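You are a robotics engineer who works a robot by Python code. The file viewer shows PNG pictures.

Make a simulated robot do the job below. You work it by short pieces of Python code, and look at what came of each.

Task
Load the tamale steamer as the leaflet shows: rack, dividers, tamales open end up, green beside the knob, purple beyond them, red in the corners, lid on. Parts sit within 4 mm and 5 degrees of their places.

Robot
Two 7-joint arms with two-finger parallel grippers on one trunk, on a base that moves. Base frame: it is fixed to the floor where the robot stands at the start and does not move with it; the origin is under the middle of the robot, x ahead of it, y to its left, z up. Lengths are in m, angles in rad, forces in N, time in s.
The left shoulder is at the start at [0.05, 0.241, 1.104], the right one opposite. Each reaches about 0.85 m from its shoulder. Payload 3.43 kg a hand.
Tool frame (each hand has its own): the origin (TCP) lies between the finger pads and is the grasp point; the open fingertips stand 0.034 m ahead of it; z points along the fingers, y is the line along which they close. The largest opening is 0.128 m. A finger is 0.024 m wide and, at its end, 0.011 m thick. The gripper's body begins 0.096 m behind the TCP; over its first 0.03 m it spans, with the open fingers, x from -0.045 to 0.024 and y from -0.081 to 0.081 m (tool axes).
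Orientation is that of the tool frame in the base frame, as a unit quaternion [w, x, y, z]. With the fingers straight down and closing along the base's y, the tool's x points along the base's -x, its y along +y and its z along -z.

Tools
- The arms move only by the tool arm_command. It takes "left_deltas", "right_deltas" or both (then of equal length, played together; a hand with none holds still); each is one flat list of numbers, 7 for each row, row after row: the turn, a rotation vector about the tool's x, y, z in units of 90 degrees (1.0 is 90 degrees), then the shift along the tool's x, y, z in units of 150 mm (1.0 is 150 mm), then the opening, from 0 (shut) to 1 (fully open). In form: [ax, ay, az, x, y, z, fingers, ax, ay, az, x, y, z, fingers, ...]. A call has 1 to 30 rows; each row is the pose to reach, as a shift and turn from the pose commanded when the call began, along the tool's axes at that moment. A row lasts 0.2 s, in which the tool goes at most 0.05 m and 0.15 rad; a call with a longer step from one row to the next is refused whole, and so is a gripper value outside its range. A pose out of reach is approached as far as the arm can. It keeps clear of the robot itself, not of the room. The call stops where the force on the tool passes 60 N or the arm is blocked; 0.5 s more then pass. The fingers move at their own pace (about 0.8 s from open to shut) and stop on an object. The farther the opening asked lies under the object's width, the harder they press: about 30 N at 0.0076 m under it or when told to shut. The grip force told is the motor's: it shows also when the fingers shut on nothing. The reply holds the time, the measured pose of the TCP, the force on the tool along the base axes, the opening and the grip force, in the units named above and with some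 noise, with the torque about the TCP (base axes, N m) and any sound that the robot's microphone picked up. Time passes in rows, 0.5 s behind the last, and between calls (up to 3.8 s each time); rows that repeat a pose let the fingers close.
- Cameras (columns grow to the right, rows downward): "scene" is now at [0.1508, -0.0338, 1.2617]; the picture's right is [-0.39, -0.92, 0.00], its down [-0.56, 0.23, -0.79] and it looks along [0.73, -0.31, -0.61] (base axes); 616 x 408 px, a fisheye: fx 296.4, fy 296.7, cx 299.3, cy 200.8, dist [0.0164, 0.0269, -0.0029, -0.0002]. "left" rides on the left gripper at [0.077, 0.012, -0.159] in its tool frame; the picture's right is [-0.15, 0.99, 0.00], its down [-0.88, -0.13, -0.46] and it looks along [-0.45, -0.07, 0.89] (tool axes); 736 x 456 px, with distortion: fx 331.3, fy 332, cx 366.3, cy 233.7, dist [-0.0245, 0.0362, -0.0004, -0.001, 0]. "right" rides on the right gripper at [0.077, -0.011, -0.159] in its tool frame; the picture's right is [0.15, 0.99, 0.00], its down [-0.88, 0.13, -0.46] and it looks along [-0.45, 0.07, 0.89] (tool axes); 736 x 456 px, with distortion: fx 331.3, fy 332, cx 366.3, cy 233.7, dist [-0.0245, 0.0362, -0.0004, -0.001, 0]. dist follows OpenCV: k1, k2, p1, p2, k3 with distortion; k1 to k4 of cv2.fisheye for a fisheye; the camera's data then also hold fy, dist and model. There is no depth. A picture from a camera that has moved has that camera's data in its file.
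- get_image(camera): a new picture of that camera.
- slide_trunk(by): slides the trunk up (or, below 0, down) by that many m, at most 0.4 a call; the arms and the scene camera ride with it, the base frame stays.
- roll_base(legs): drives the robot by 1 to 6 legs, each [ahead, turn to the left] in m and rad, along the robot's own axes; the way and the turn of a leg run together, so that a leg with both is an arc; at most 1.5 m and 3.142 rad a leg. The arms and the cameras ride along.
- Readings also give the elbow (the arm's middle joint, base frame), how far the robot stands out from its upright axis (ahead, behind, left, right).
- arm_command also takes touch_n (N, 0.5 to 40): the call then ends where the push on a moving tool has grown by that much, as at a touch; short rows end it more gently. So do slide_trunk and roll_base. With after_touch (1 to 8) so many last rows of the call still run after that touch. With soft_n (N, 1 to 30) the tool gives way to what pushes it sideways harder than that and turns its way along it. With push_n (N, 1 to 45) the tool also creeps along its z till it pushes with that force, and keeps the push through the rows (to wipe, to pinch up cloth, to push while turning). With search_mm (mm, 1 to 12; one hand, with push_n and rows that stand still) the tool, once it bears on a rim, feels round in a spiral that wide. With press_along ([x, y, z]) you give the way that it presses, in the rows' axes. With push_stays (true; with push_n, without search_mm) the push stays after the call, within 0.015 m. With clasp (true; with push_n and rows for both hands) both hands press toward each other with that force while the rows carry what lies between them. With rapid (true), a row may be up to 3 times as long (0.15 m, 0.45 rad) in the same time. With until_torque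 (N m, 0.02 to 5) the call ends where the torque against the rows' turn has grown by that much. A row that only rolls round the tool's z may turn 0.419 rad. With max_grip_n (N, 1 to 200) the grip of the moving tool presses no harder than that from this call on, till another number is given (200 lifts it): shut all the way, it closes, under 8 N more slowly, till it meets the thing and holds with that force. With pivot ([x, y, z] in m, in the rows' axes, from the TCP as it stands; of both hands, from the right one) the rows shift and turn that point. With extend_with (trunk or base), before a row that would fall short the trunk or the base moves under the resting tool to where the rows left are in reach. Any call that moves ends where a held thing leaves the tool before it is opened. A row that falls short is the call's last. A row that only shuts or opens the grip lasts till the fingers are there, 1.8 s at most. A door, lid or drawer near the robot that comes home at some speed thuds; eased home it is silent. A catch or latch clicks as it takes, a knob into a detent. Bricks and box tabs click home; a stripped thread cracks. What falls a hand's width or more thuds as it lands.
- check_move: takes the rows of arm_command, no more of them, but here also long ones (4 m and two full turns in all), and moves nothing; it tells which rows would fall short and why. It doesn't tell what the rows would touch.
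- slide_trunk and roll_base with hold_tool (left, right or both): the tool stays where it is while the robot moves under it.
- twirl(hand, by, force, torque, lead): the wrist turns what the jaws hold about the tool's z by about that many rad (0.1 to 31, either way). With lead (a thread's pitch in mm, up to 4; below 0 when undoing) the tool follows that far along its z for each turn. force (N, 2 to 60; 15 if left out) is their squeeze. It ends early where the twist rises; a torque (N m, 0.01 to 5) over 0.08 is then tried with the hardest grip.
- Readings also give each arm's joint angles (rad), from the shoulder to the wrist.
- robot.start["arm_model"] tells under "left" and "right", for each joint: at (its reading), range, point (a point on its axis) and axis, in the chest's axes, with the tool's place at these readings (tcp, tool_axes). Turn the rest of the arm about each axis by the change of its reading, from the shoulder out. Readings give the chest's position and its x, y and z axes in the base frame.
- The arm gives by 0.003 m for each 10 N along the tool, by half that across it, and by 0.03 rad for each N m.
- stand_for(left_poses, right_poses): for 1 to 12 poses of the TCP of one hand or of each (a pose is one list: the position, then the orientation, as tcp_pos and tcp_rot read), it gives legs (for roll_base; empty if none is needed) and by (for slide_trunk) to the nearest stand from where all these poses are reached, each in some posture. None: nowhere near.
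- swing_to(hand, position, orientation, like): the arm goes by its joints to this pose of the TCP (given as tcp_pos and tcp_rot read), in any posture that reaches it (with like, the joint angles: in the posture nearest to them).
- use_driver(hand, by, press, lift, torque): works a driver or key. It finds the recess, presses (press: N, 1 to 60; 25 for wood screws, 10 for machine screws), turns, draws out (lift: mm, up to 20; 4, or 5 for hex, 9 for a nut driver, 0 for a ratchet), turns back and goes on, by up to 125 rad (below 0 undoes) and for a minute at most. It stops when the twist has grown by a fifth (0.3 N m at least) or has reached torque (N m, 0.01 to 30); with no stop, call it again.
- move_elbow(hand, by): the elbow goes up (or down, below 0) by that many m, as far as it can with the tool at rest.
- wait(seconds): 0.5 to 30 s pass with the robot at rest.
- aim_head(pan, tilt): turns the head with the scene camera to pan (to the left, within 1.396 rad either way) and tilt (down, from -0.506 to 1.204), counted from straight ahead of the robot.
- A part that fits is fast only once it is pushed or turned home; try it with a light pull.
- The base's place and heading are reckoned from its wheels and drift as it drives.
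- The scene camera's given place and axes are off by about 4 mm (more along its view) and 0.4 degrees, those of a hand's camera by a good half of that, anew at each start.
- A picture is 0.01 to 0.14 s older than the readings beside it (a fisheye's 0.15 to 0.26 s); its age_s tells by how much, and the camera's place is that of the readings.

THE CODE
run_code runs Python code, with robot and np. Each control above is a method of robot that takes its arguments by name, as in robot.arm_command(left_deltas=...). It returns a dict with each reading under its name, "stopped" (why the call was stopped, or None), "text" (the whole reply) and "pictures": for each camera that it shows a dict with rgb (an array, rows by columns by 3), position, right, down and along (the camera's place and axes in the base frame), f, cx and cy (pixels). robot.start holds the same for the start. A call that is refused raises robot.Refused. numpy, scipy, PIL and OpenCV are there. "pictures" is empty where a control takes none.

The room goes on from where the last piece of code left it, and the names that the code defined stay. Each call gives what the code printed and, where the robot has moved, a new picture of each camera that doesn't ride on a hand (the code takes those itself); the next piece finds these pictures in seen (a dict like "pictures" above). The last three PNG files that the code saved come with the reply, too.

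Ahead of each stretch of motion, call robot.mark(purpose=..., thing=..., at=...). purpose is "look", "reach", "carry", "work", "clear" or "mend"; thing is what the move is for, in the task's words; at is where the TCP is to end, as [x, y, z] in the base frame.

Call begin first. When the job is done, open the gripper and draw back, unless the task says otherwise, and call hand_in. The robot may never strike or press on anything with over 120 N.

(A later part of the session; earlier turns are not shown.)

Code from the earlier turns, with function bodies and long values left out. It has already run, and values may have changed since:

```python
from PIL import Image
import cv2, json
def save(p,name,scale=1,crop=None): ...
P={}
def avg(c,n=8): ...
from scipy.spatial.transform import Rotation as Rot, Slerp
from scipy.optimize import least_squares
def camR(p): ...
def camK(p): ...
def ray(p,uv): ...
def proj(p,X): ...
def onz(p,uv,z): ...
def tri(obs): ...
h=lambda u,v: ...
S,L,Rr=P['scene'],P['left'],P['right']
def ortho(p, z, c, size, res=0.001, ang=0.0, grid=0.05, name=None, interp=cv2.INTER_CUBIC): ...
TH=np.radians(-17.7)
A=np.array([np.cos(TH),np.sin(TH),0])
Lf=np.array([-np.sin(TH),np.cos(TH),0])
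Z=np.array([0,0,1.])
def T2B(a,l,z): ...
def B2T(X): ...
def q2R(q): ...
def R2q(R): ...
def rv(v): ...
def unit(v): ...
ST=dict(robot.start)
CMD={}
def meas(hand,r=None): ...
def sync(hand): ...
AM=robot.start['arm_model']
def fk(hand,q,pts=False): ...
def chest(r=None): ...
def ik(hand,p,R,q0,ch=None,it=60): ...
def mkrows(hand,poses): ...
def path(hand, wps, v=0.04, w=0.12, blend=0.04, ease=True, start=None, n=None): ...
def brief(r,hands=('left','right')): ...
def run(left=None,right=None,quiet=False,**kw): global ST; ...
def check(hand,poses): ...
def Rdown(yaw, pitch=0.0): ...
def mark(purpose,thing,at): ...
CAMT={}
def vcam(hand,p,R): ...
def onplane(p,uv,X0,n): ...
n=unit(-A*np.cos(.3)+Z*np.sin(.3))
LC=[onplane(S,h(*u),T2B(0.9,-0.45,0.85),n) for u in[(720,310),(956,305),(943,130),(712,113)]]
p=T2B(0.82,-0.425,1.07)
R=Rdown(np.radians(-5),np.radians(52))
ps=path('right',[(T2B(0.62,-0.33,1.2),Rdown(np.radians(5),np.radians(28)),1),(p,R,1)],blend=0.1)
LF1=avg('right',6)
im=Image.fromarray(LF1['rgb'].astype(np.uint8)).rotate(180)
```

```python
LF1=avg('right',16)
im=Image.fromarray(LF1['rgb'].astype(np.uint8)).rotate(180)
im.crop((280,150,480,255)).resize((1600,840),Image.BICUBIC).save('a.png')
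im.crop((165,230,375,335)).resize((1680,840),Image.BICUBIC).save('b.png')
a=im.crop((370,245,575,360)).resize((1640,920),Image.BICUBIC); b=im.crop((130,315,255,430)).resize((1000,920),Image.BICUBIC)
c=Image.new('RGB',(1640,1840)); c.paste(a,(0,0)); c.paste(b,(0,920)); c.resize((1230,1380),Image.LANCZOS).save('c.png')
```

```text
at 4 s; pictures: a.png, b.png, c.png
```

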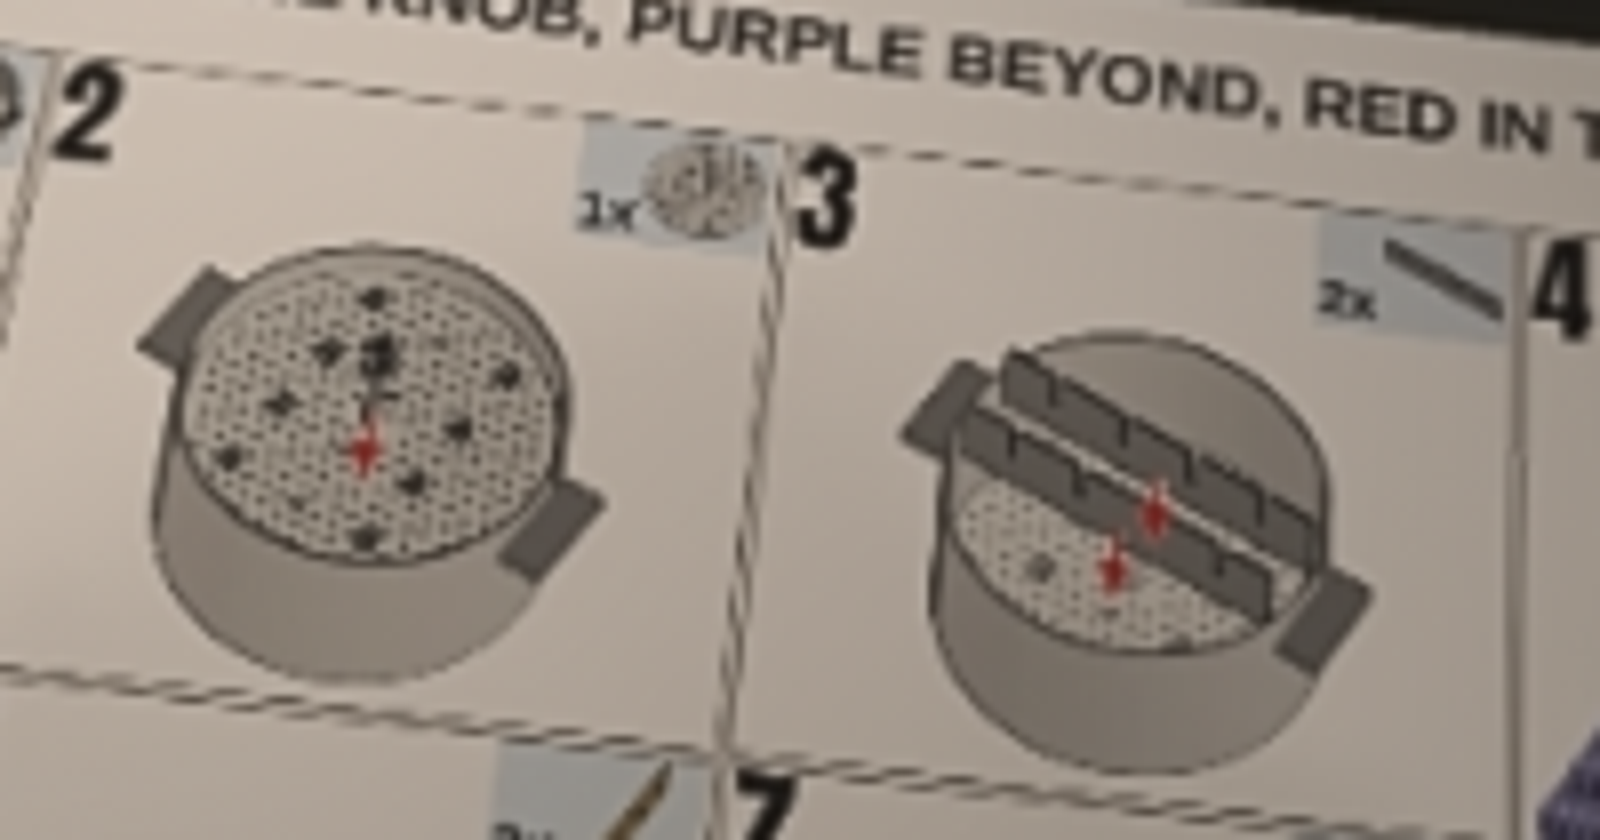

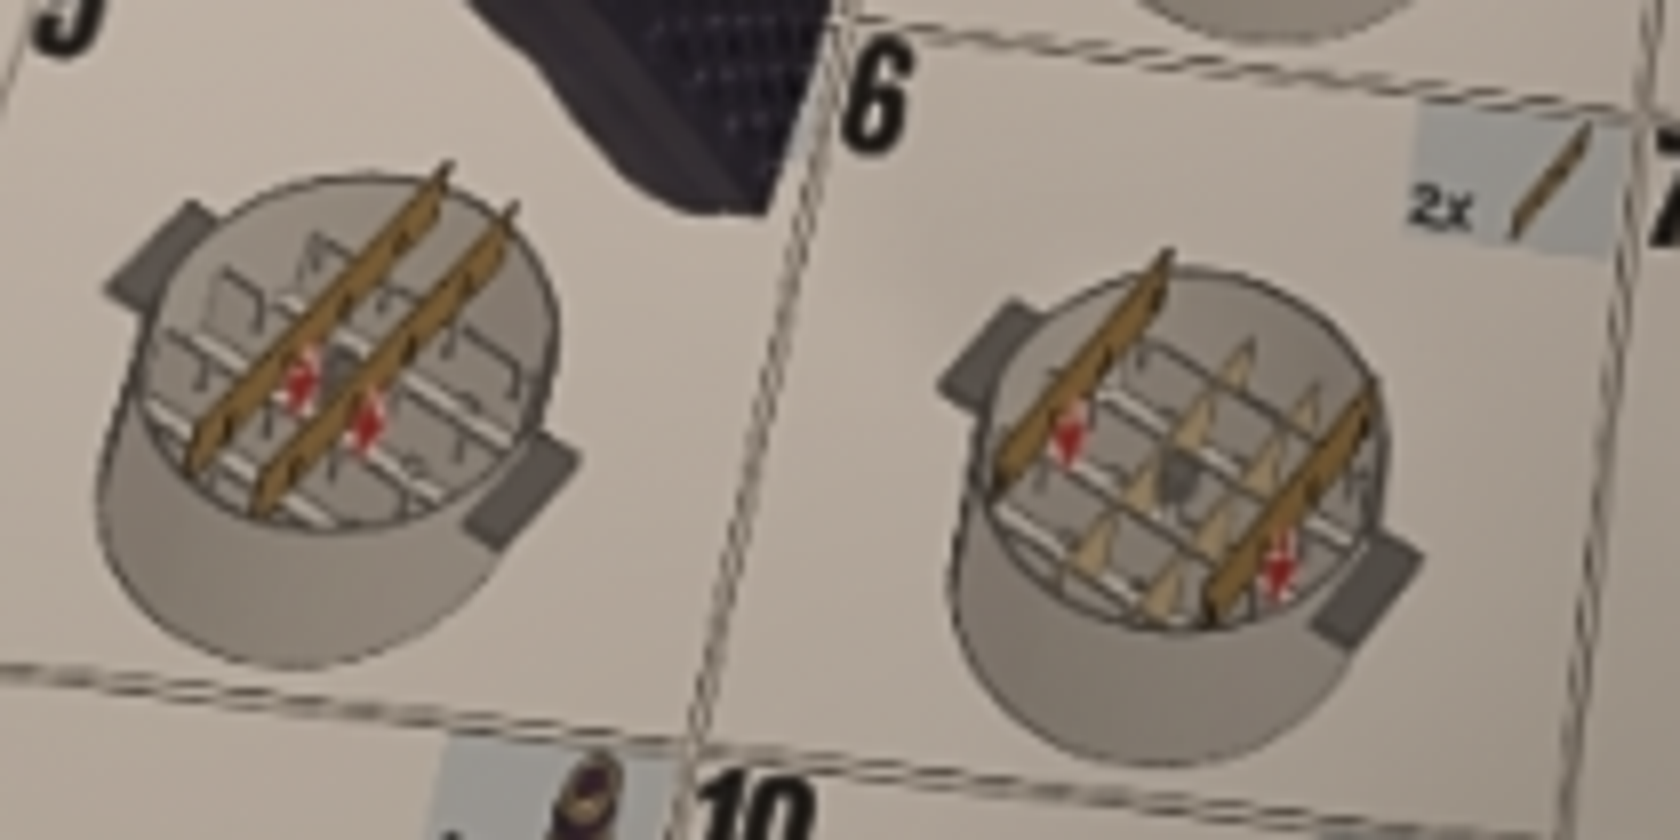

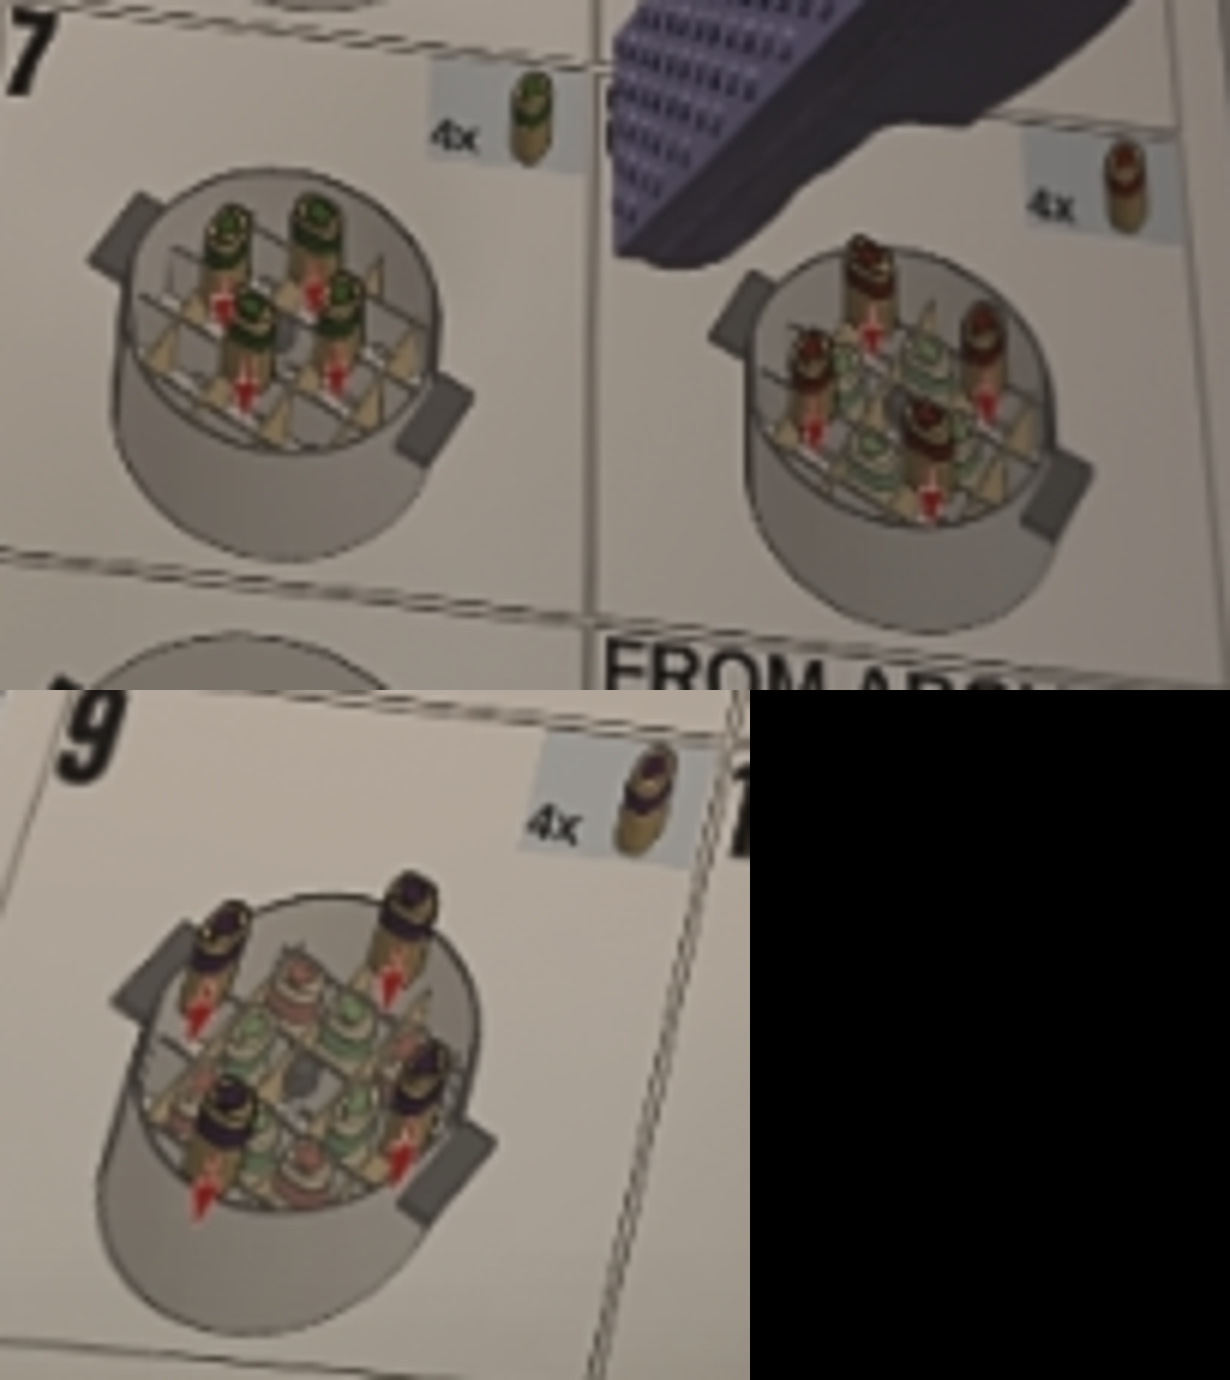

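```python
def rr(u,v): return (735-((u+.5)/2-.5),455-((v+.5)/2-.5))
Xa=tri([(LF1,rr(181,862)),(S,h(720,308))]); Xb=tri([(LF1,rr(517,670)),(S,(345+408/8-.5,48+625/8-.5)),(L,h(88,722))]); Xc=tri([(LF1,rr(1047,829)),(S,(345+950/8-.5,48+737/8-.5))]); Xd=tri([(LF1,rr(767,350)),(S,(345+602/8-.5,48+187/8-.5))])
pts=np.array([x[0] for x in(Xa,Xb,Xc,Xd)]); print(B2T(pts),[x[1] for x in(Xa,Xb,Xc,Xd)])
c0=pts.mean(0); n=np.linalg.svd(pts-c0)[2][2]; n*=np.sign(n[2]); print(B2T(n))
ex=unit(np.cross(Z,n)); ey=np.cross(n,ex)
def rect(p,uvc,size,res):
    c=onplane(p,uvc,c0,n); W,H=int(size[0]/res),int(size[1]/res)
    uu,vv=np.meshgrid((np.arange(W)-W/2)*res,(H/2-np.arange(H))*res)
    uv=proj(p,(c+uu[...,None]*ex+vv[...,None]*ey).reshape(-1,3)).reshape(H,W,2).astype(np.float32)
    im=cv2.remap(p['rgb'].astype(np.float32),uv[...,0],uv[...,1],cv2.INTER_LANCZOS4)
    return np.clip((im-20)*1.6,0,255).astype(np.uint8)
ims=[rect(LF1,rr(*u),(0.085,0.085),0.00012) for u in[(832,600),(1040,620),(362,760),(655,410)]]
Image.fromarray(np.vstack([np.hstack(ims[:2]),np.hstack(ims[2:])])).save('a.png')
```

```text
[[ 0.8807 -0.2233  0.8636]
 [ 0.9211 -0.3394  0.9364]
 [ 0.9086 -0.5863  0.8974]
 [ 1.0086 -0.436   1.0876]] [[0.0024, 0.0024], [0.0031, 0.0037, 0.0013], [0.0022, 0.0022], [0.003, 0.003]]
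[-0.8773 -0.0245  0.4793]
at 4 s; pictures: a.png
```

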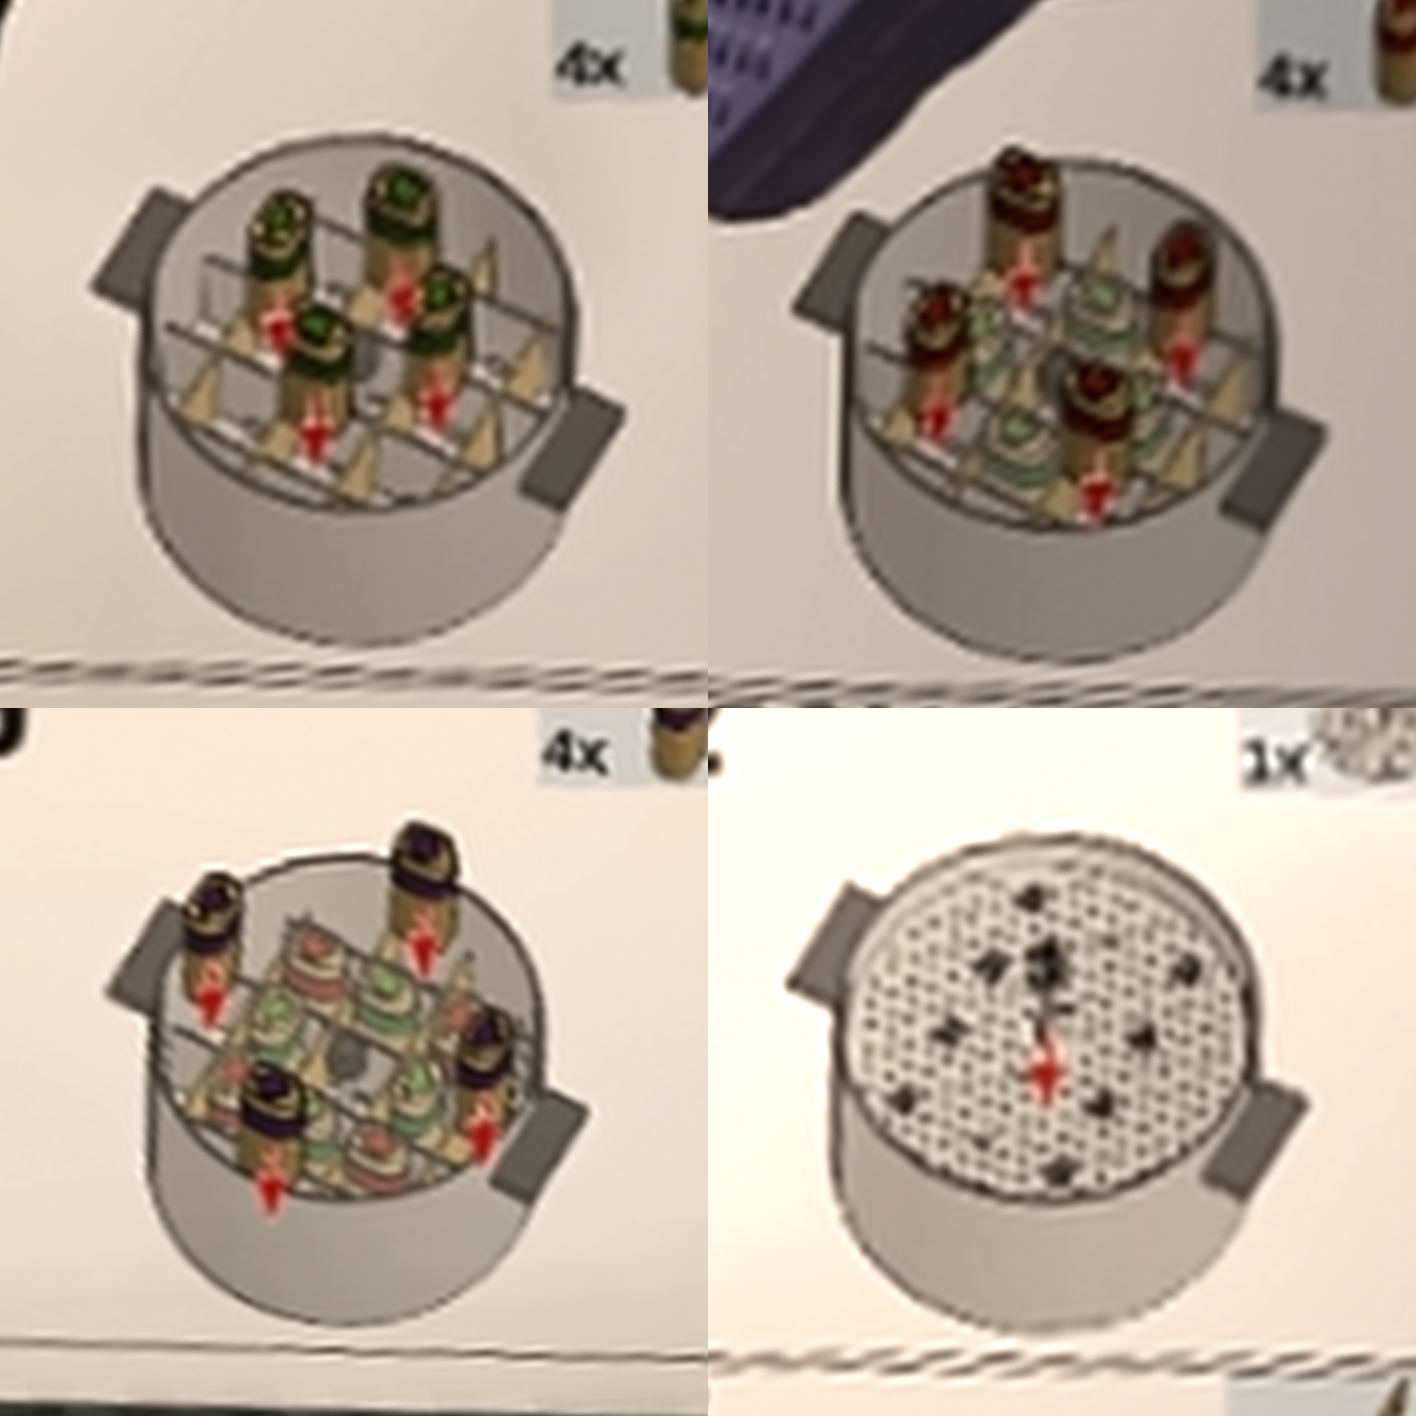

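```python
def fitcirc(obs,x0,fix={}):
    # obs: list of (cam,uvs); params cx,cy,z,r
    def res(x):
        x=x.copy()
        for k,v in fix.items(): x[k]=v
        t=np.linspace(0,2*np.pi,3000); C=np.c_[x[0]+x[3]*np.cos(t),x[1]+x[3]*np.sin(t),np.full_like(t,x[2])]
        out=[]
        for p,uvs in obs:
            uvs=np.array(uvs,float); Q=onz(p,uvs,x[2]).reshape(-1,3); d=Q[:,:2]-x[:2]; rr_=np.linalg.norm(d,axis=1)
            Cn=np.c_[x[:2]+d/rr_[:,None]*x[3],np.full(len(d),x[2])]; Tn=np.c_[-d[:,1],d[:,0],0*rr_]/rr_[:,None]
            a=proj(p,Cn); b=proj(p,Cn+Tn*1e-3); tt=(b-a)/np.linalg.norm(b-a,axis=1)[:,None]
            out+=list(tt[:,0]*(uvs-a)[:,1]-tt[:,1]*(uvs-a)[:,0])
        return np.array(out)
    s=least_squares(res,x0,x_scale=1e-3); x=s.x.copy()
    for k,v in fix.items(): x[k]=v
    return x,float(np.sqrt(np.mean(s.fun**2)))
rimS=[h(*u) for u in[(297,325),(310,293),(350,262),(400,242),(460,233),(520,235),(570,252),(595,282),(580,312),(540,339),(480,360),(420,369),(360,367),(320,353)]]
rimL=[h(*u) for u in[(560,450),(620,461),(680,490),(725,537),(748,585),(753,620)]]
rimR=[h(*u) for u in[(735,622),(770,590),(820,563),(880,548),(930,548),(975,555)]]
x,e=fitcirc([(S,rimS),(L,rimL),(Rr,rimR)],[0.66,-0.09,1.02,0.145]); print('pot',x,e,B2T(x[:3]))
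rk=[((u+.5)/7-.5,105+(v+.5)/7-.5) for u,v in[(590,440),(615,385),(680,325),(760,280),(860,240),(960,215),(1050,210),(1110,235)]]
for z in (0.86,0.88,0.90):
    c=onz(S,(868/7-.5,105+350/7-.5),z); print(z,B2T(c),np.linalg.norm(onz(S,rk,z)-c,axis=1), B2T(tri([(S,(802/7-.5,105+110/7-.5))]*1+[(dict(S,position=c,right=[1,0,0],down=[0,1,0],along=[0,0,1]),(S['cx'],S['cy']))])[0]))
print('lid knob',B2T(onz(S,h(603,270),0.9)))
for u in [(65,850),(645,845),(133,798),(548,797),(315,732),(775,713),(225,667),(783,635),(275,613),(830,575),(375,577),(803,543),(435,520),(862,483),(415,467),(947,425)]:
    print(B2T(onz(S,(u[0]/7-.5,105+u[1]/7-.5),0.935)))
print('bottom',B2T(onz(S,(750/7-.5,105+1048/7-.5),0.858)),B2T(onz(S,(1000/7-.5,105+602/7-.5),0.858)))
```

```text
pot [ 0.654  -0.0833  1.0255  0.1378] 1.5510018205259999 [0.6483 0.1195 1.0255]
0.86 [0.9743 0.5209 0.86  ] [0.1428 0.1463 0.149  0.1472 0.1478 0.1501 0.1491 0.1382] [0.9752 0.5195 0.9817]
0.88 [0.9335 0.4956 0.88  ] [0.1357 0.139  0.1415 0.1399 0.1404 0.1426 0.1417 0.1313] [0.9343 0.4943 0.9956]
0.9 [0.8926 0.4704 0.9   ] [0.1286 0.1318 0.1341 0.1326 0.1331 0.1351 0.1343 0.1245] [0.8934 0.4691 1.0096]
lid knob [ 0.9353 -0.0603  0.9   ]
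[0.5431 0.6296 0.935 ]
[0.5367 0.3767 0.935 ]
[0.5681 0.6156 0.935 ]
[0.5594 0.4246 0.935 ]
[0.5977 0.5487 0.935 ]
[0.5932 0.3585 0.935 ]
[0.6391 0.6257 0.935 ]
[0.6326 0.374  0.935 ]
[0.6709 0.6241 0.935 ]
[0.6643 0.3708 0.935 ]
[0.6886 0.5849 0.935 ]
[0.6848 0.3908 0.935 ]
[0.7246 0.5793 0.935 ]
[0.7202 0.3834 0.935 ]
[0.7678 0.6199 0.935 ]
[0.7552 0.3639 0.935 ]
bottom [0.5338 0.3766 0.858 ] [0.7571 0.3679 0.858 ]
at 4 s; pictures: none, as the robot has not moved
```

```python
for u in [(803,42),(885,56),(992,78),(1085,90),(1120,10)]:
    print(u,onz(Rr,h(*u),0.04),onz(Rr,h(*u),0.0))
for u in [(505,10),(585,2)]: print(u,onz(L,h(*u),0.04))
print('table foot',B2T(onz(L,h(955,272),0.0)),B2T(onz(L,h(285,150),0.0)),B2T(onz(Rr,h(1043,375),0.0)),B2T(onz(S,h(283,790),0.0)),B2T(onz(S,h(887,745),0.0)))
print('side table corner',[ (z,B2T(onz(L,h(1197,402),z))) for z in (0.7,0.75,0.8)], tri([(L,h(1197,402)),(S,h(40,592)),(Rr,h(1330,590))]))
print('leg',B2T(onz(L,h(1005,240),0.0)),B2T(onz(Rr,h(1095,368),0.0)))
print('side table edge',B2T(onz(L,h(1385,0),0.75)))
print(robot.stand_for(left_poses=[list(T2B(0.9,0.475,1.0))+R2q(Rdown(0,0.2)),list(T2B(0.76,0.5,0.93))+R2q(Rdown(np.pi/2)),list(T2B(0.73,0.12,0.96))+R2q(Rdown(np.pi/2))]))
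```

```text
(803, 42) [ 0.1475 -0.1503  0.04  ] [ 0.1432 -0.1473  0.    ]
(885, 56) [ 0.1469 -0.0052  0.04  ] [0.1426 0.0022 0.    ]
(992, 78) [0.1519 0.1897 0.04  ] [ 0.1477  0.2028 -0.    ]
(1085, 90) [0.1465 0.3586 0.04  ] [0.1422 0.3768 0.    ]
(1120, 10) [0.0297 0.37   0.04  ] [0.0219 0.3885 0.    ]
(505, 10) [ 0.1233 -0.2723  0.04  ]
(585, 2) [ 0.1318 -0.1344  0.04  ]
table foot [0.5008 0.6875 0.    ] [ 0.4898 -0.6463  0.    ] [0.4917 0.6782 0.    ] [0.4923 0.6641 0.    ] [ 0.493  -0.6573  0.    ]
side table corner [(0.7, array([0.5019, 0.7575, 0.7   ])), (0.75, array([0.4885, 0.7173, 0.75  ])), (0.8, array([0.4751, 0.677 , 0.8   ]))] (array([0.689 , 0.5407, 0.7361]), [0.003, 0.0045, 0.0027])
leg [0.4233 0.7684 0.    ] [0.4284 0.7712 0.    ]
side table edge [0.1501 0.6898 0.75  ]
{'stopped': None, 'text': 'legs: [[0.0, 0.321], [0.2372, 0.0], [0.0, -1.368]]\nby: 0.1', 'legs': [[0.0, 0.321], [0.2372, 0.0], [0.0, -1.368]], 'by': 0.1, 'pictures': {}}
at 4 s; pictures: scene
```

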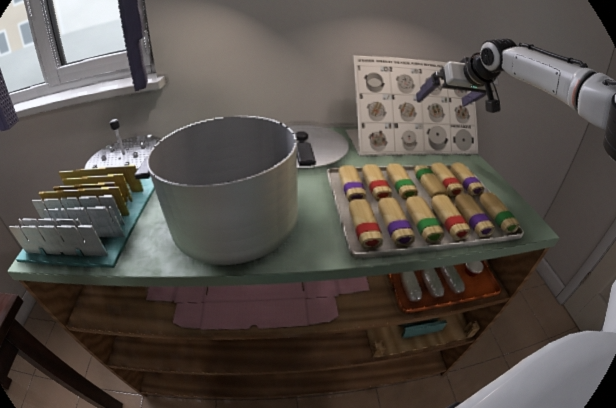

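```python
print(ST['text'])
ortho(Rr,0.872,T2B(0.65,-0.32,0),(0.5,0.36),0.00035,TH,0.02,'a.png')
ortho(L,0.872,T2B(0.65,-0.32,0),(0.5,0.36),0.00035,TH,0.02,'b.png');
```

```text
time_s: 3.5
left_tcp_pos: [0.4341, 0.076, 1.2441]
left_tcp_rot: [0.001, -0.001, 1.0, 0.0]
left_force: [0.4, 0.1, -0.2]
left_torque: [0.0, 0.03, -0.01]
left_grip_width: 0.128
left_grasp_force: 0.1
left_joint angles: [2.452, 0.15, -1.799, 0.937, 2.346, -2.011, 0.864]
left_elbow: [0.2509, 0.2699, 1.3411]
right_tcp_pos: [0.6528, -0.6546, 1.0718]
right_tcp_rot: [0.43, 0.176, 0.881, -0.087]
right_force: [-0.1, 0.8, 0.6]
right_torque: [0.0, 0.03, -0.06]
right_grip_width: 0.1281
right_grasp_force: 0.0
right_joint angles: [-0.857, 2.133, 0.672, 0.946, 1.803, -0.684, 0.264]
right_elbow: [0.1924, -0.496, 1.2063]
right joints allow a turn about the tool's z of: [2.793, -3.142]
trunk travel left (down, up): [-0.275, 0.126]
robot x, y, heading: [-0.0, -0.0003, -0.0]
stands out: [0.713, 0.28, 0.339, 0.737]
chest position: [-0.0004, -0.0002, 1.1033]
chest axes: [[1.0, 0.0, -0.0001], [0.0, 1.0, -0.0001], [0.0001, 0.0001, 1.0]]
head pan, tilt: [-0.396, 0.654]
at 4 s; pictures: a.png, b.png
```

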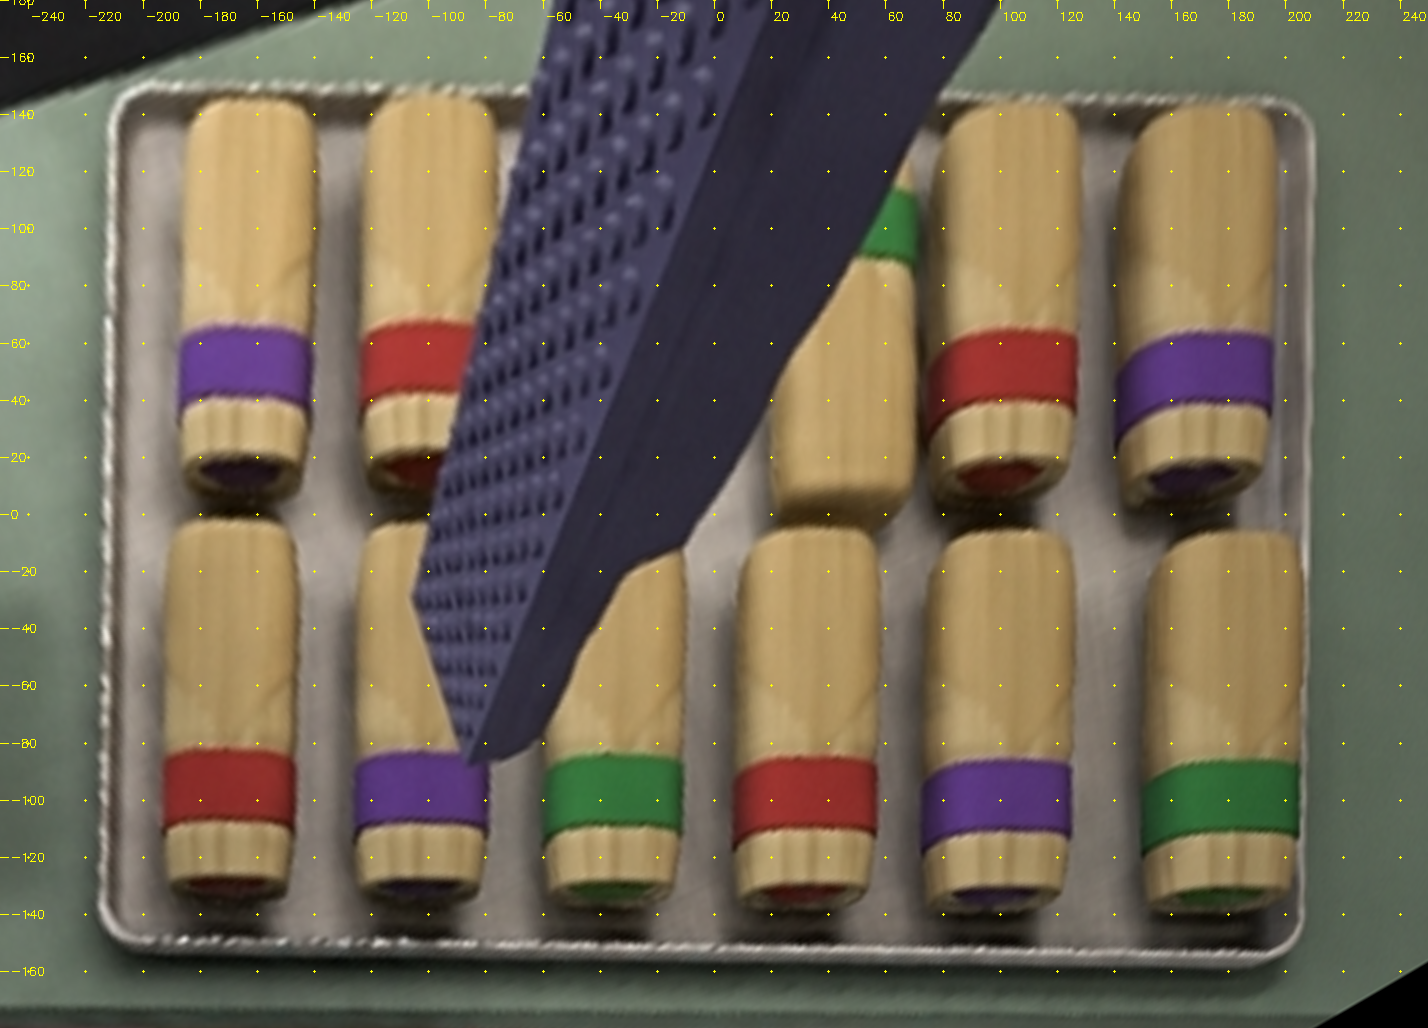

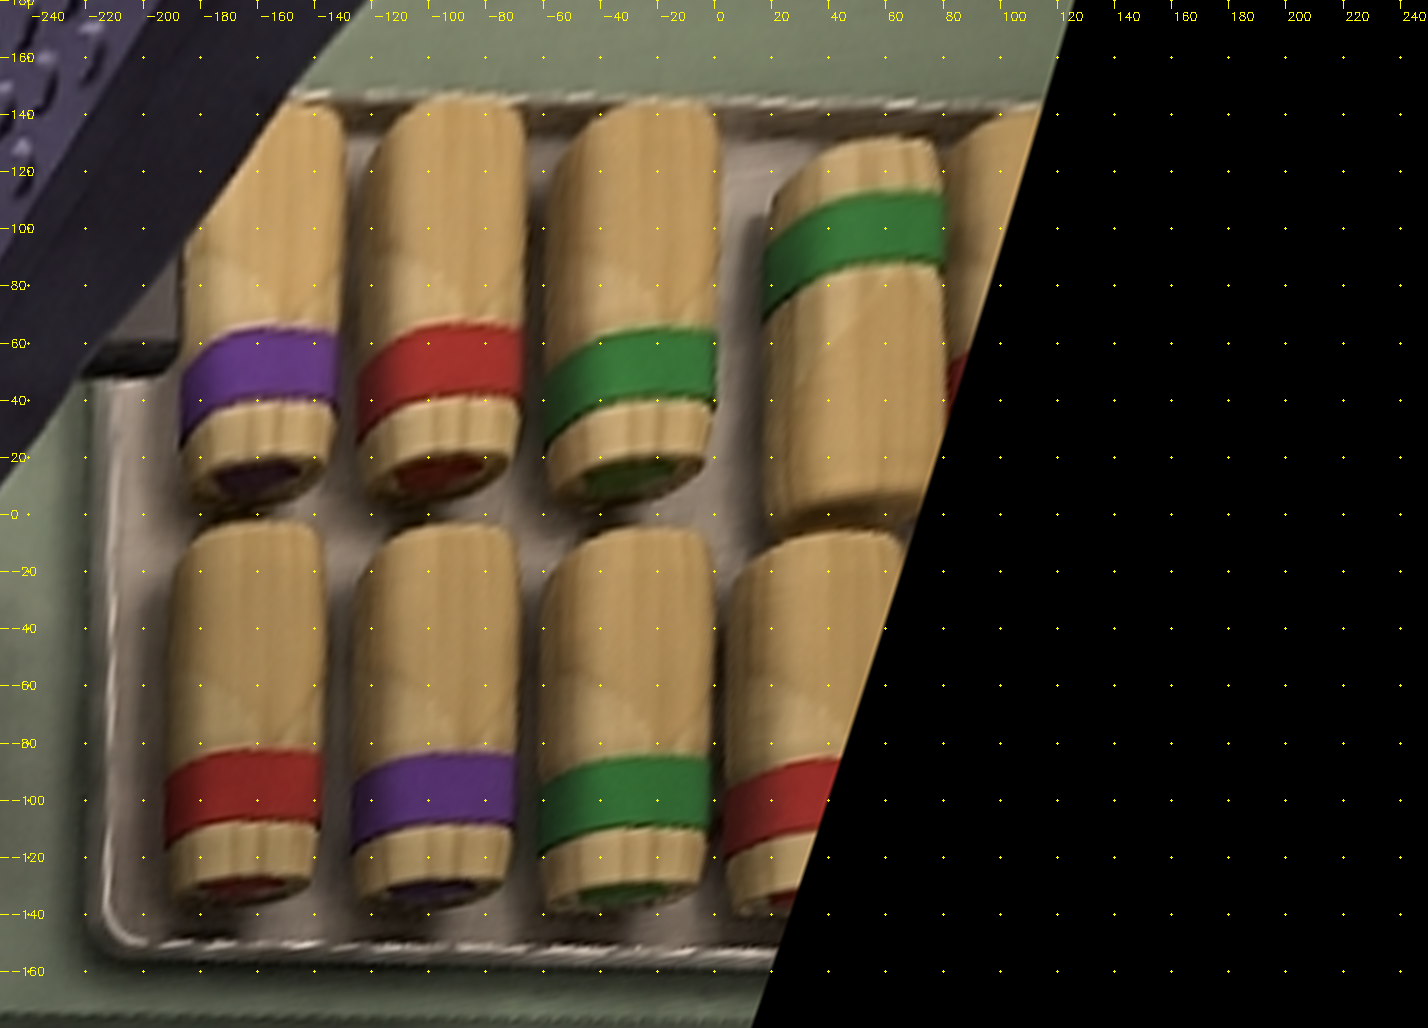

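```python
RZ180=np.diag([-1.,-1,1])
def stand(a,l,psi,z): return (T2B(a,l,z),rv(Z*(TH+np.radians(psi))))
def sols(hand,p,R,ch,N=60,seed=0):
    rng=np.random.default_rng(seed); lo,hi=np.array(AM[hand]['range']).T; out=[]
    for i in range(N):
        q,e=ik(hand,p,R,lo+(hi-lo)*rng.random(7),ch,40)
        if e<1e-3: out.append(q)
    return np.array(out)
def margin(hand,q):
    lo,hi=np.array(AM[hand]['range']).T; return np.minimum(q-lo,hi-q).min(-1)
def elbow(hand,q): return fk(hand,q,True)[2][3]
def show(hand,name,p,R,ch,N=60):
    Q=sols(hand,p,R,ch,N)
    if not len(Q): print(name,'NONE'); return
    print(name)
    for sg in(1,-1):
        Qs=[q for q in Q if np.sign(q[5])==sg and (q[1]<1.6) and abs(elbow(hand,q)[1])>0.2]
        if Qs:
            Qs=np.array(Qs); b=Qs[np.argmax(margin(hand,Qs))]
            print('    ',len(Qs),b.round(2),'m=%.2f'%margin(hand,b),'elb',elbow(hand,b).round(2),'q7 range',Qs[:,6].min().round(2),Qs[:,6].max().round(2))
ch=stand(0.16,0.16,-10,1.19)
d=np.radians
for nm,a,l,phi in[('FL',0.532,-0.15,55),('FR',0.532,-0.49,55),('BL',0.677,-0.155,70),('BR',0.677,-0.486,70)]:
    for top in(1,0):
        R=Rdown(0,d(phi))@(RZ180 if top else np.eye(3)); show('right',nm+(' top' if top else ' below'),T2B(a,l,0.872)-0.015*R[:,2],R,ch)
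for nm,a,l,yaw,tau in[('far',0.762,0.12,0,20),('near',0.534,0.12,180,20),('left',0.648,0.234,90,20),('right',0.648,0.006,-90,20),('g+a',0.648,0.12,0,35),('g+l',0.648,0.12,90,35)]:
    for top in(1,0):
        R=Rdown(d(yaw),d(tau))@(RZ180 if top else np.eye(3)); show('right','place '+nm+(' top' if top else ' below'),T2B(a,l,1.12)-0.015*R[:,2],R,ch)
```

```text
FL top
     19 [-0.44  0.18  0.08  2.45 -2.85  1.05 -0.08] m=0.02 elb [-0.06 -0.3  -0.28] q7 range -0.08 1.79
     6 [ 1.23  1.3  -2.06  2.45 -0.26 -1.01 -1.43] m=0.06 elb [ 0.14 -0.54 -0.04] q7 range -3.0 3.0
FL below
     7 [-0.4  -0.11  0.2   2.45 -2.8   1.15  2.74] m=0.06 elb [-0.05 -0.21 -0.29] q7 range -1.35 3.0
     10 [ 1.46  1.25 -2.33  2.45 -0.28 -1.04  1.8 ] m=0.06 elb [ 0.16 -0.53 -0.03] q7 range -0.44 1.93
FR top
     13 [ 0.09  0.48  0.85  1.53 -2.1   1.37 -0.93] m=0.64 elb [ 0.09 -0.4  -0.27] q7 range -2.61 -0.8
     9 [ 1.61  0.38  2.18  1.53 -0.83 -1.54  0.8 ] m=0.38 elb [ 0.33 -0.37 -0.  ] q7 range 0.59 1.87
FR below
     15 [-0.25  0.79  0.6   1.53 -1.73  0.97  2.37] m=0.63 elb [ 0.01 -0.47 -0.21] q7 range 0.52 2.38
     9 [-0.19  0.73  0.64  1.53  1.35 -1.04 -0.79] m=0.96 elb [ 0.02 -0.46 -0.22] q7 range -2.59 -0.76
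BL top
     19 [ 0.98  1.03 -1.69  1.99  2.68  0.86  1.83] m=0.18 elb [ 0.2 -0.5 -0.1] q7 range -0.3 2.27
     10 [ 1.19  1.   -1.94  1.99 -0.47 -0.92 -1.18] m=0.52 elb [ 0.22 -0.49 -0.08] q7 range -3.0 3.0
BL below
     9 [ 1.3   0.97 -2.08  1.99  2.67  0.95 -1.1 ] m=0.20 elb [ 0.23 -0.49 -0.06] q7 range -1.99 3.0
     10 [ 0.83  1.03 -1.51  1.99 -0.45 -0.83  1.73] m=0.52 elb [ 0.18 -0.5  -0.12] q7 range -0.49 2.37
BR top
     16 [ 0.24  1.   -0.25  1.13 -0.92  0.43 -1.29] m=1.09 elb [ 0.11 -0.5  -0.16] q7 range -2.62 -1.17
     20 [ 0.31  0.55  0.47  1.13  1.33 -0.89  2.01] m=0.95 elb [ 0.15 -0.41 -0.24] q7 range 0.52 2.01
BR below
     18 [ 0.77  1.24 -1.28  1.12  0.46  0.35  0.95] m=1.09 elb [ 0.14 -0.53 -0.08] q7 range 0.52 2.03
     16 [ 0.21  0.84  0.03  1.13  1.83 -0.58 -1.14] m=1.03 elb [ 0.11 -0.47 -0.2 ] q7 range -2.62 -1.14
place far top
place far below
place near top
     8 [ 2.19 -0.01 -1.93  1.21 -0.59  1.71 -2.22] m=0.29 elb [ 0.31 -0.22  0.17] q7 range -2.22 -1.95
     9 [ 2.16 -0.   -1.88  1.21  2.51 -1.73  0.95] m=0.28 elb [ 0.31 -0.22  0.17] q7 range 0.89 1.2
place near below
     6 [ 2.23 -0.03 -1.99  1.21 -0.53  1.69  0.88] m=0.32 elb [ 0.3  -0.21  0.18] q7 range 0.88 1.2
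     5 [ 2.19 -0.02 -1.93  1.21  2.56 -1.71 -2.22] m=0.29 elb [ 0.31 -0.22  0.17] q7 range -2.22 -1.95
place left top
place left below
place right top
     6 [ 2.07  0.03 -1.81  1.12 -1.27  1.87  2.39] m=0.14 elb [ 0.33 -0.23  0.14] q7 range 2.39 2.42
     4 [ 2.22 -0.03 -2.08  1.12  2.13 -1.71 -0.82] m=0.29 elb [ 0.3  -0.21  0.18] q7 range -0.82 -0.72
place right below
     6 [ 2.25 -0.04 -2.12  1.12 -0.97  1.69 -0.84] m=0.32 elb [ 0.3  -0.21  0.18] q7 range -0.84 -0.72
     9 [ 2.27 -0.06 -2.17  1.12  2.21 -1.67  2.29] m=0.34 elb [ 0.29 -0.21  0.19] q7 range 2.28 2.42
place g+a top
     7 [ 2.23  0.16 -1.8   1.77 -1.56  1.24  1.46] m=0.56 elb [ 0.3  -0.27  0.19] q7 range 1.2 1.46
     4 [ 1.98  0.19 -1.55  1.77  1.38 -1.5  -1.71] m=0.51 elb [ 0.33 -0.28  0.12] q7 range -1.91 -1.71
place g+a below
     6 [ 1.95  0.19 -1.52  1.77 -1.79  1.52 -1.71] m=0.48 elb [ 0.34 -0.28  0.12] q7 range -1.94 -1.71
     9 [ 2.12  0.18 -1.69  1.77  1.49 -1.35  1.45] m=0.58 elb [ 0.31 -0.28  0.16] q7 range 1.26 1.46
place g+l top
     13 [ 1.88  0.37 -1.61  1.34 -0.87  1.26 -0.8 ] m=0.74 elb [ 0.33 -0.33  0.09] q7 range -1.35 -0.62
     10 [ 1.75  0.36 -1.4   1.34  2.08 -1.37  2.42] m=0.58 elb [ 0.34 -0.33  0.05] q7 range 2.01 2.52
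place g+l below
     5 [ 1.7   0.35 -1.32  1.34 -1.12  1.41  2.44] m=0.56 elb [ 0.35 -0.33  0.04] q7 range 1.82 2.49
     8 [ 1.64  0.33 -1.22  1.34  1.94 -1.47 -0.67] m=0.54 elb [ 0.35 -0.32  0.03] q7 range -1.13 -0.62
at 4 s; pictures: none, as the robot has not moved
```

```python
p=np.array([0.31,-0.38,1.2]);R=Rdown(d(10),d(0))
mark('clear','leaflet',p)
ps=path('right',[(p,R,1)])
print(len(ps),check('right',ps))
r=run(right=ps)
R1=avg('right',4); save(R1,'a.png',2)
print(r['stands out'],r['right_elbow'])
```

```text
13 every row is in reach
t=6.6 stopped=None
 right T=[ 0.4096 -0.2668  1.2013] err=[-1.3  1.   1.3] mm [ 0.05 -0.22 -0.1 ] deg F=[ 0.4 -0.1  0.2] Tq=[-0.02  0.03 -0.01] w=0.1281 gf=0.1 q=[0.061, 2.257, 0.515, 1.646, 2.37, -1.963, 0.546]
  right joints allow a turn about the tool's z of: [2.618, -3.491]
[0.482, 0.28, 0.339, 0.547] [0.057, -0.4753, 1.3075]
at 7 s; pictures: scene, a.png
```

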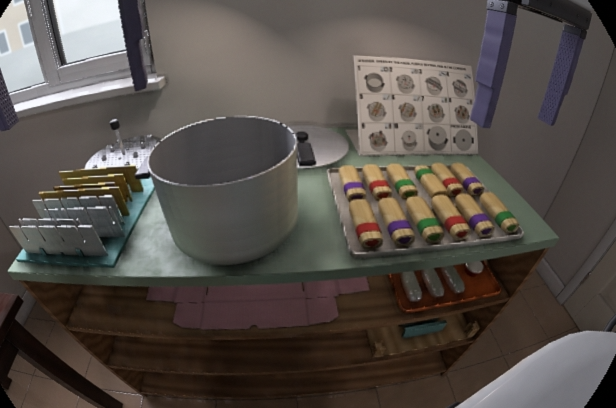

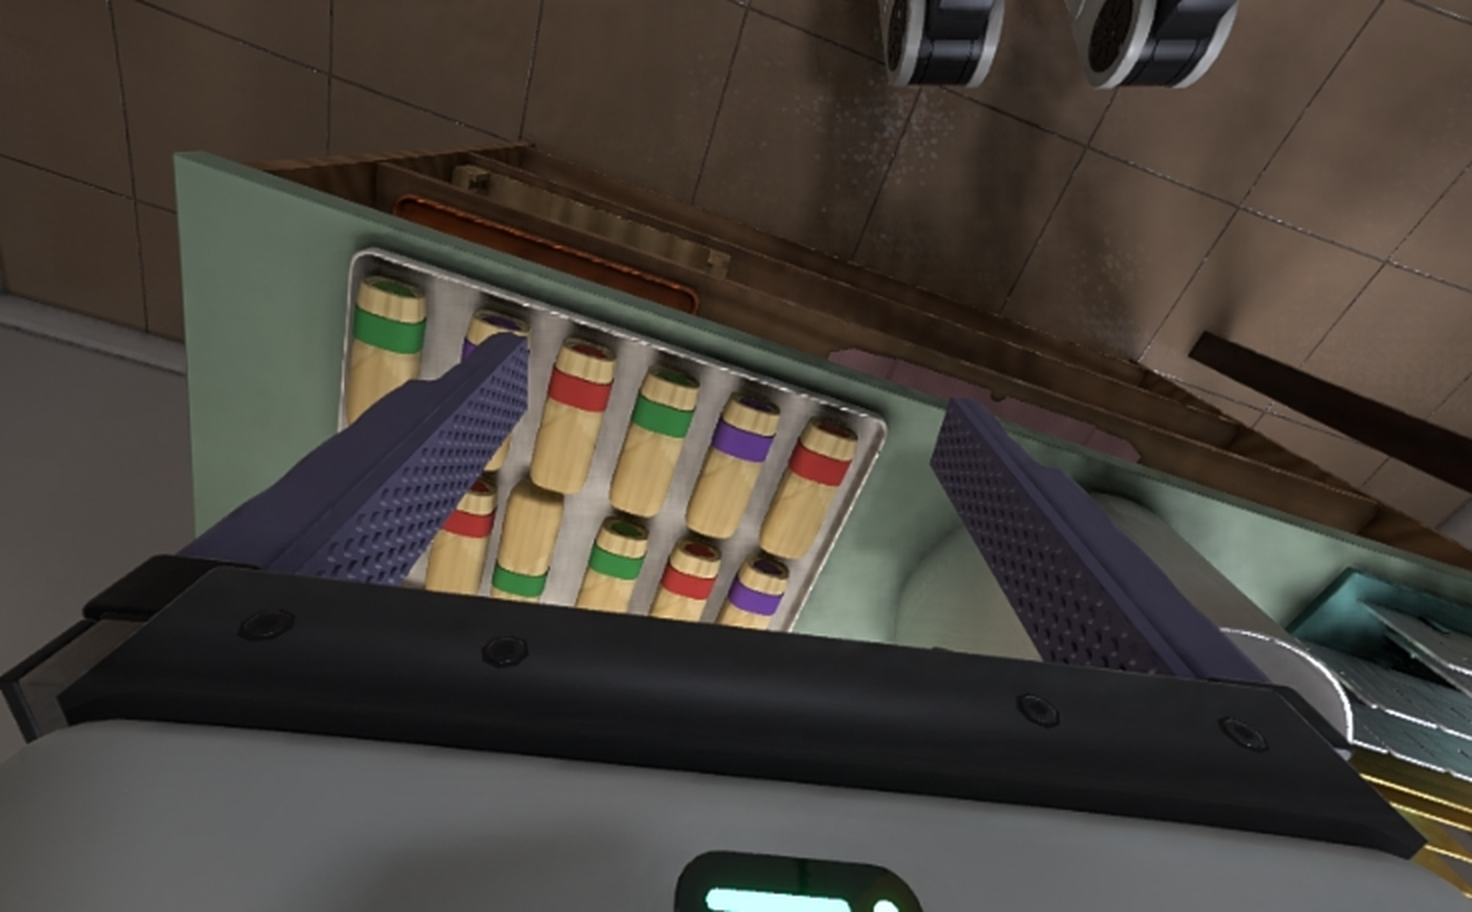

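```python
print(tri([(Rr,h(1085,90)),(R1,h(1182,88))]),tri([(Rr,h(885,56)),(R1,h(975,86))]),tri([(Rr,h(1005,80)),(R1,h(1105,88))]))
def virt(p,R,ch):
    c,C=ch; c0,C0=chest(); return c0+C0@C.T@(p-c), C0@C.T@R
for st in [(0.16,0.18,-12,1.19),(0.17,0.2,-18,1.19)]:
    ch=stand(*st); print(st)
    for nm,seq in [('rack',[(0.9,0.475,1.1,0,20),(0.9,0.475,0.99,0,20),(0.9,0.475,1.19,0,20),(0.648,0.12,1.19,0,20),(0.648,0.12,0.99,0,20)]),
                   ('rack30',[(0.9,0.475,1.1,0,30),(0.9,0.475,0.99,0,30),(0.9,0.475,1.19,0,30),(0.648,0.12,1.19,0,30),(0.648,0.12,0.99,0,30)]),
                   ('div-90',[(0.76,0.5,1.05,-90,0),(0.76,0.5,0.94,-90,0),(0.76,0.5,1.05,-90,0),(0.735,0.12,1.13,-90,0),(0.735,0.12,0.97,-90,0),(0.56,0.12,1.13,-90,0),(0.648,0.034,1.13,0,0),(0.648,0.034,0.97,0,0)]),
                   ('div+90',[(0.76,0.5,1.05,90,0),(0.76,0.5,0.94,90,0),(0.76,0.5,1.05,90,0),(0.735,0.12,1.13,90,0),(0.735,0.12,0.97,90,0),(0.54,0.5,0.94,90,0)])]:
        ps=[virt(T2B(a,l,z),Rdown(d(y),d(pt)),ch)+(1,) for a,l,z,y,pt in seq]
        print(nm,check('left',ps))
```

```text
(array([0.1825, 0.2244, 0.3306]), [0.0047, 0.0047]) (array([ 0.1839, -0.0653,  0.3627]), [0.002, 0.002]) (array([0.1877, 0.0961, 0.3789]), [0.0005, 0.0005])
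(0.16, 0.18, -12, 1.19)
rack every row is in reach
rack30 every row is in reach
div-90 every row is in reach
div+90 every row is in reach
(0.17, 0.2, -18, 1.19)
rack every row is in reach
rack30 every row is in reach
div-90 every row is in reach
div+90 every row is in reach
at 7 s; pictures: scene
```

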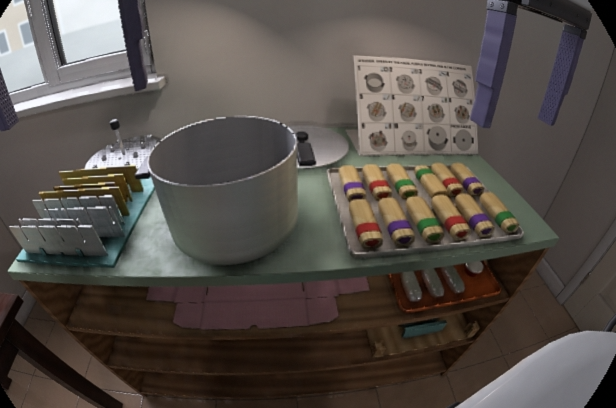

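```python
def simlegs(legs,x):
    x=np.array(x,float)
    for s,t in legs:
        c=s*(np.sinc(t/2/np.pi)); x=x+[c*np.cos(x[2]+t/2),c*np.sin(x[2]+t/2),t]
    return x
goal=np.r_[T2B(0.17,0.19,0)[:2],TH+d(-12)]
f=lambda v:[[0.04,v[0]],[v[1],0],[0.05,v[2]]]
s=least_squares(lambda v:simlegs(f(v),ST['robot x, y, heading'])-goal,[0.6,0.2,-1.1]); legs=[[float(a),float(b)] for a,b in f(s.x)]; print(legs,goal)
mark('reach','rack',T2B(0.61,0.175,1.354))
def upd(r,show=True):
    global ST
    ST=r
    for hd in('left','right'): sync(hd)
    if show: brief(r); print(r['robot x, y, heading'],r['chest position'],r['head pan, tilt'])
upd(robot.slide_trunk(by=0.11),False)
upd(robot.roll_base(legs=legs))
upd(robot.aim_head(pan=0.55,tilt=0.78))
S1=avg('scene',10); L1=avg('left',6); R2=avg('right',6)
save(S1,'a.png',2.5); save(L1,'b.png',2)
```

```text
[[0.04, 0.6903606342405538], [0.176369263749742, 0.0], [0.05, -1.2087234220828695]] [ 0.2197  0.1293 -0.5184]
t=14.9 stopped=None
 left T=[0.603  0.1718 1.3534] err=[0. 0. 0.] mm [0. 0. 0.] deg F=[0.3 0.6 0.7] Tq=[-0.01 -0.    0.02] w=0.128 gf=0.1 q=[2.45, 0.147, -1.796, 0.929, 2.342, -2.016, 0.862]
 right T=[ 0.3825 -0.2456  1.3099] err=[0. 0. 0.] mm [0. 0. 0.] deg F=[-0.1  0.1  1. ] Tq=[ 0.    0.05 -0.02] w=0.1281 gf=0.0 q=[0.065, 2.265, 0.503, 1.639, 2.375, -1.96, 0.536]
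[0.2163, 0.1355, -0.532] [0.2162, 0.1347, 1.2118] [-0.396, 0.654]
t=16.6 stopped=None
 left T=[0.603  0.1712 1.3533] err=[0. 0. 0.] mm [0. 0. 0.] deg F=[ 0.8 -0.4  0. ] Tq=[-0.01 -0.01  0.  ] w=0.128 gf=0.1 q=[2.45, 0.147, -1.796, 0.929, 2.342, -2.014, 0.862]
 right T=[ 0.3822 -0.246   1.3099] err=[0. 0. 0.] mm [0. 0. 0.] deg F=[-0.9 -0.3  0. ] Tq=[ 0.01 -0.01 -0.02] w=0.1281 gf=0.1 q=[0.065, 2.265, 0.501, 1.639, 2.375, -1.96, 0.536]
[0.2163, 0.1354, -0.532] [0.216, 0.1345, 1.2118] [0.552, 0.78]
at 17 s; pictures: scene, a.png, b.png
```

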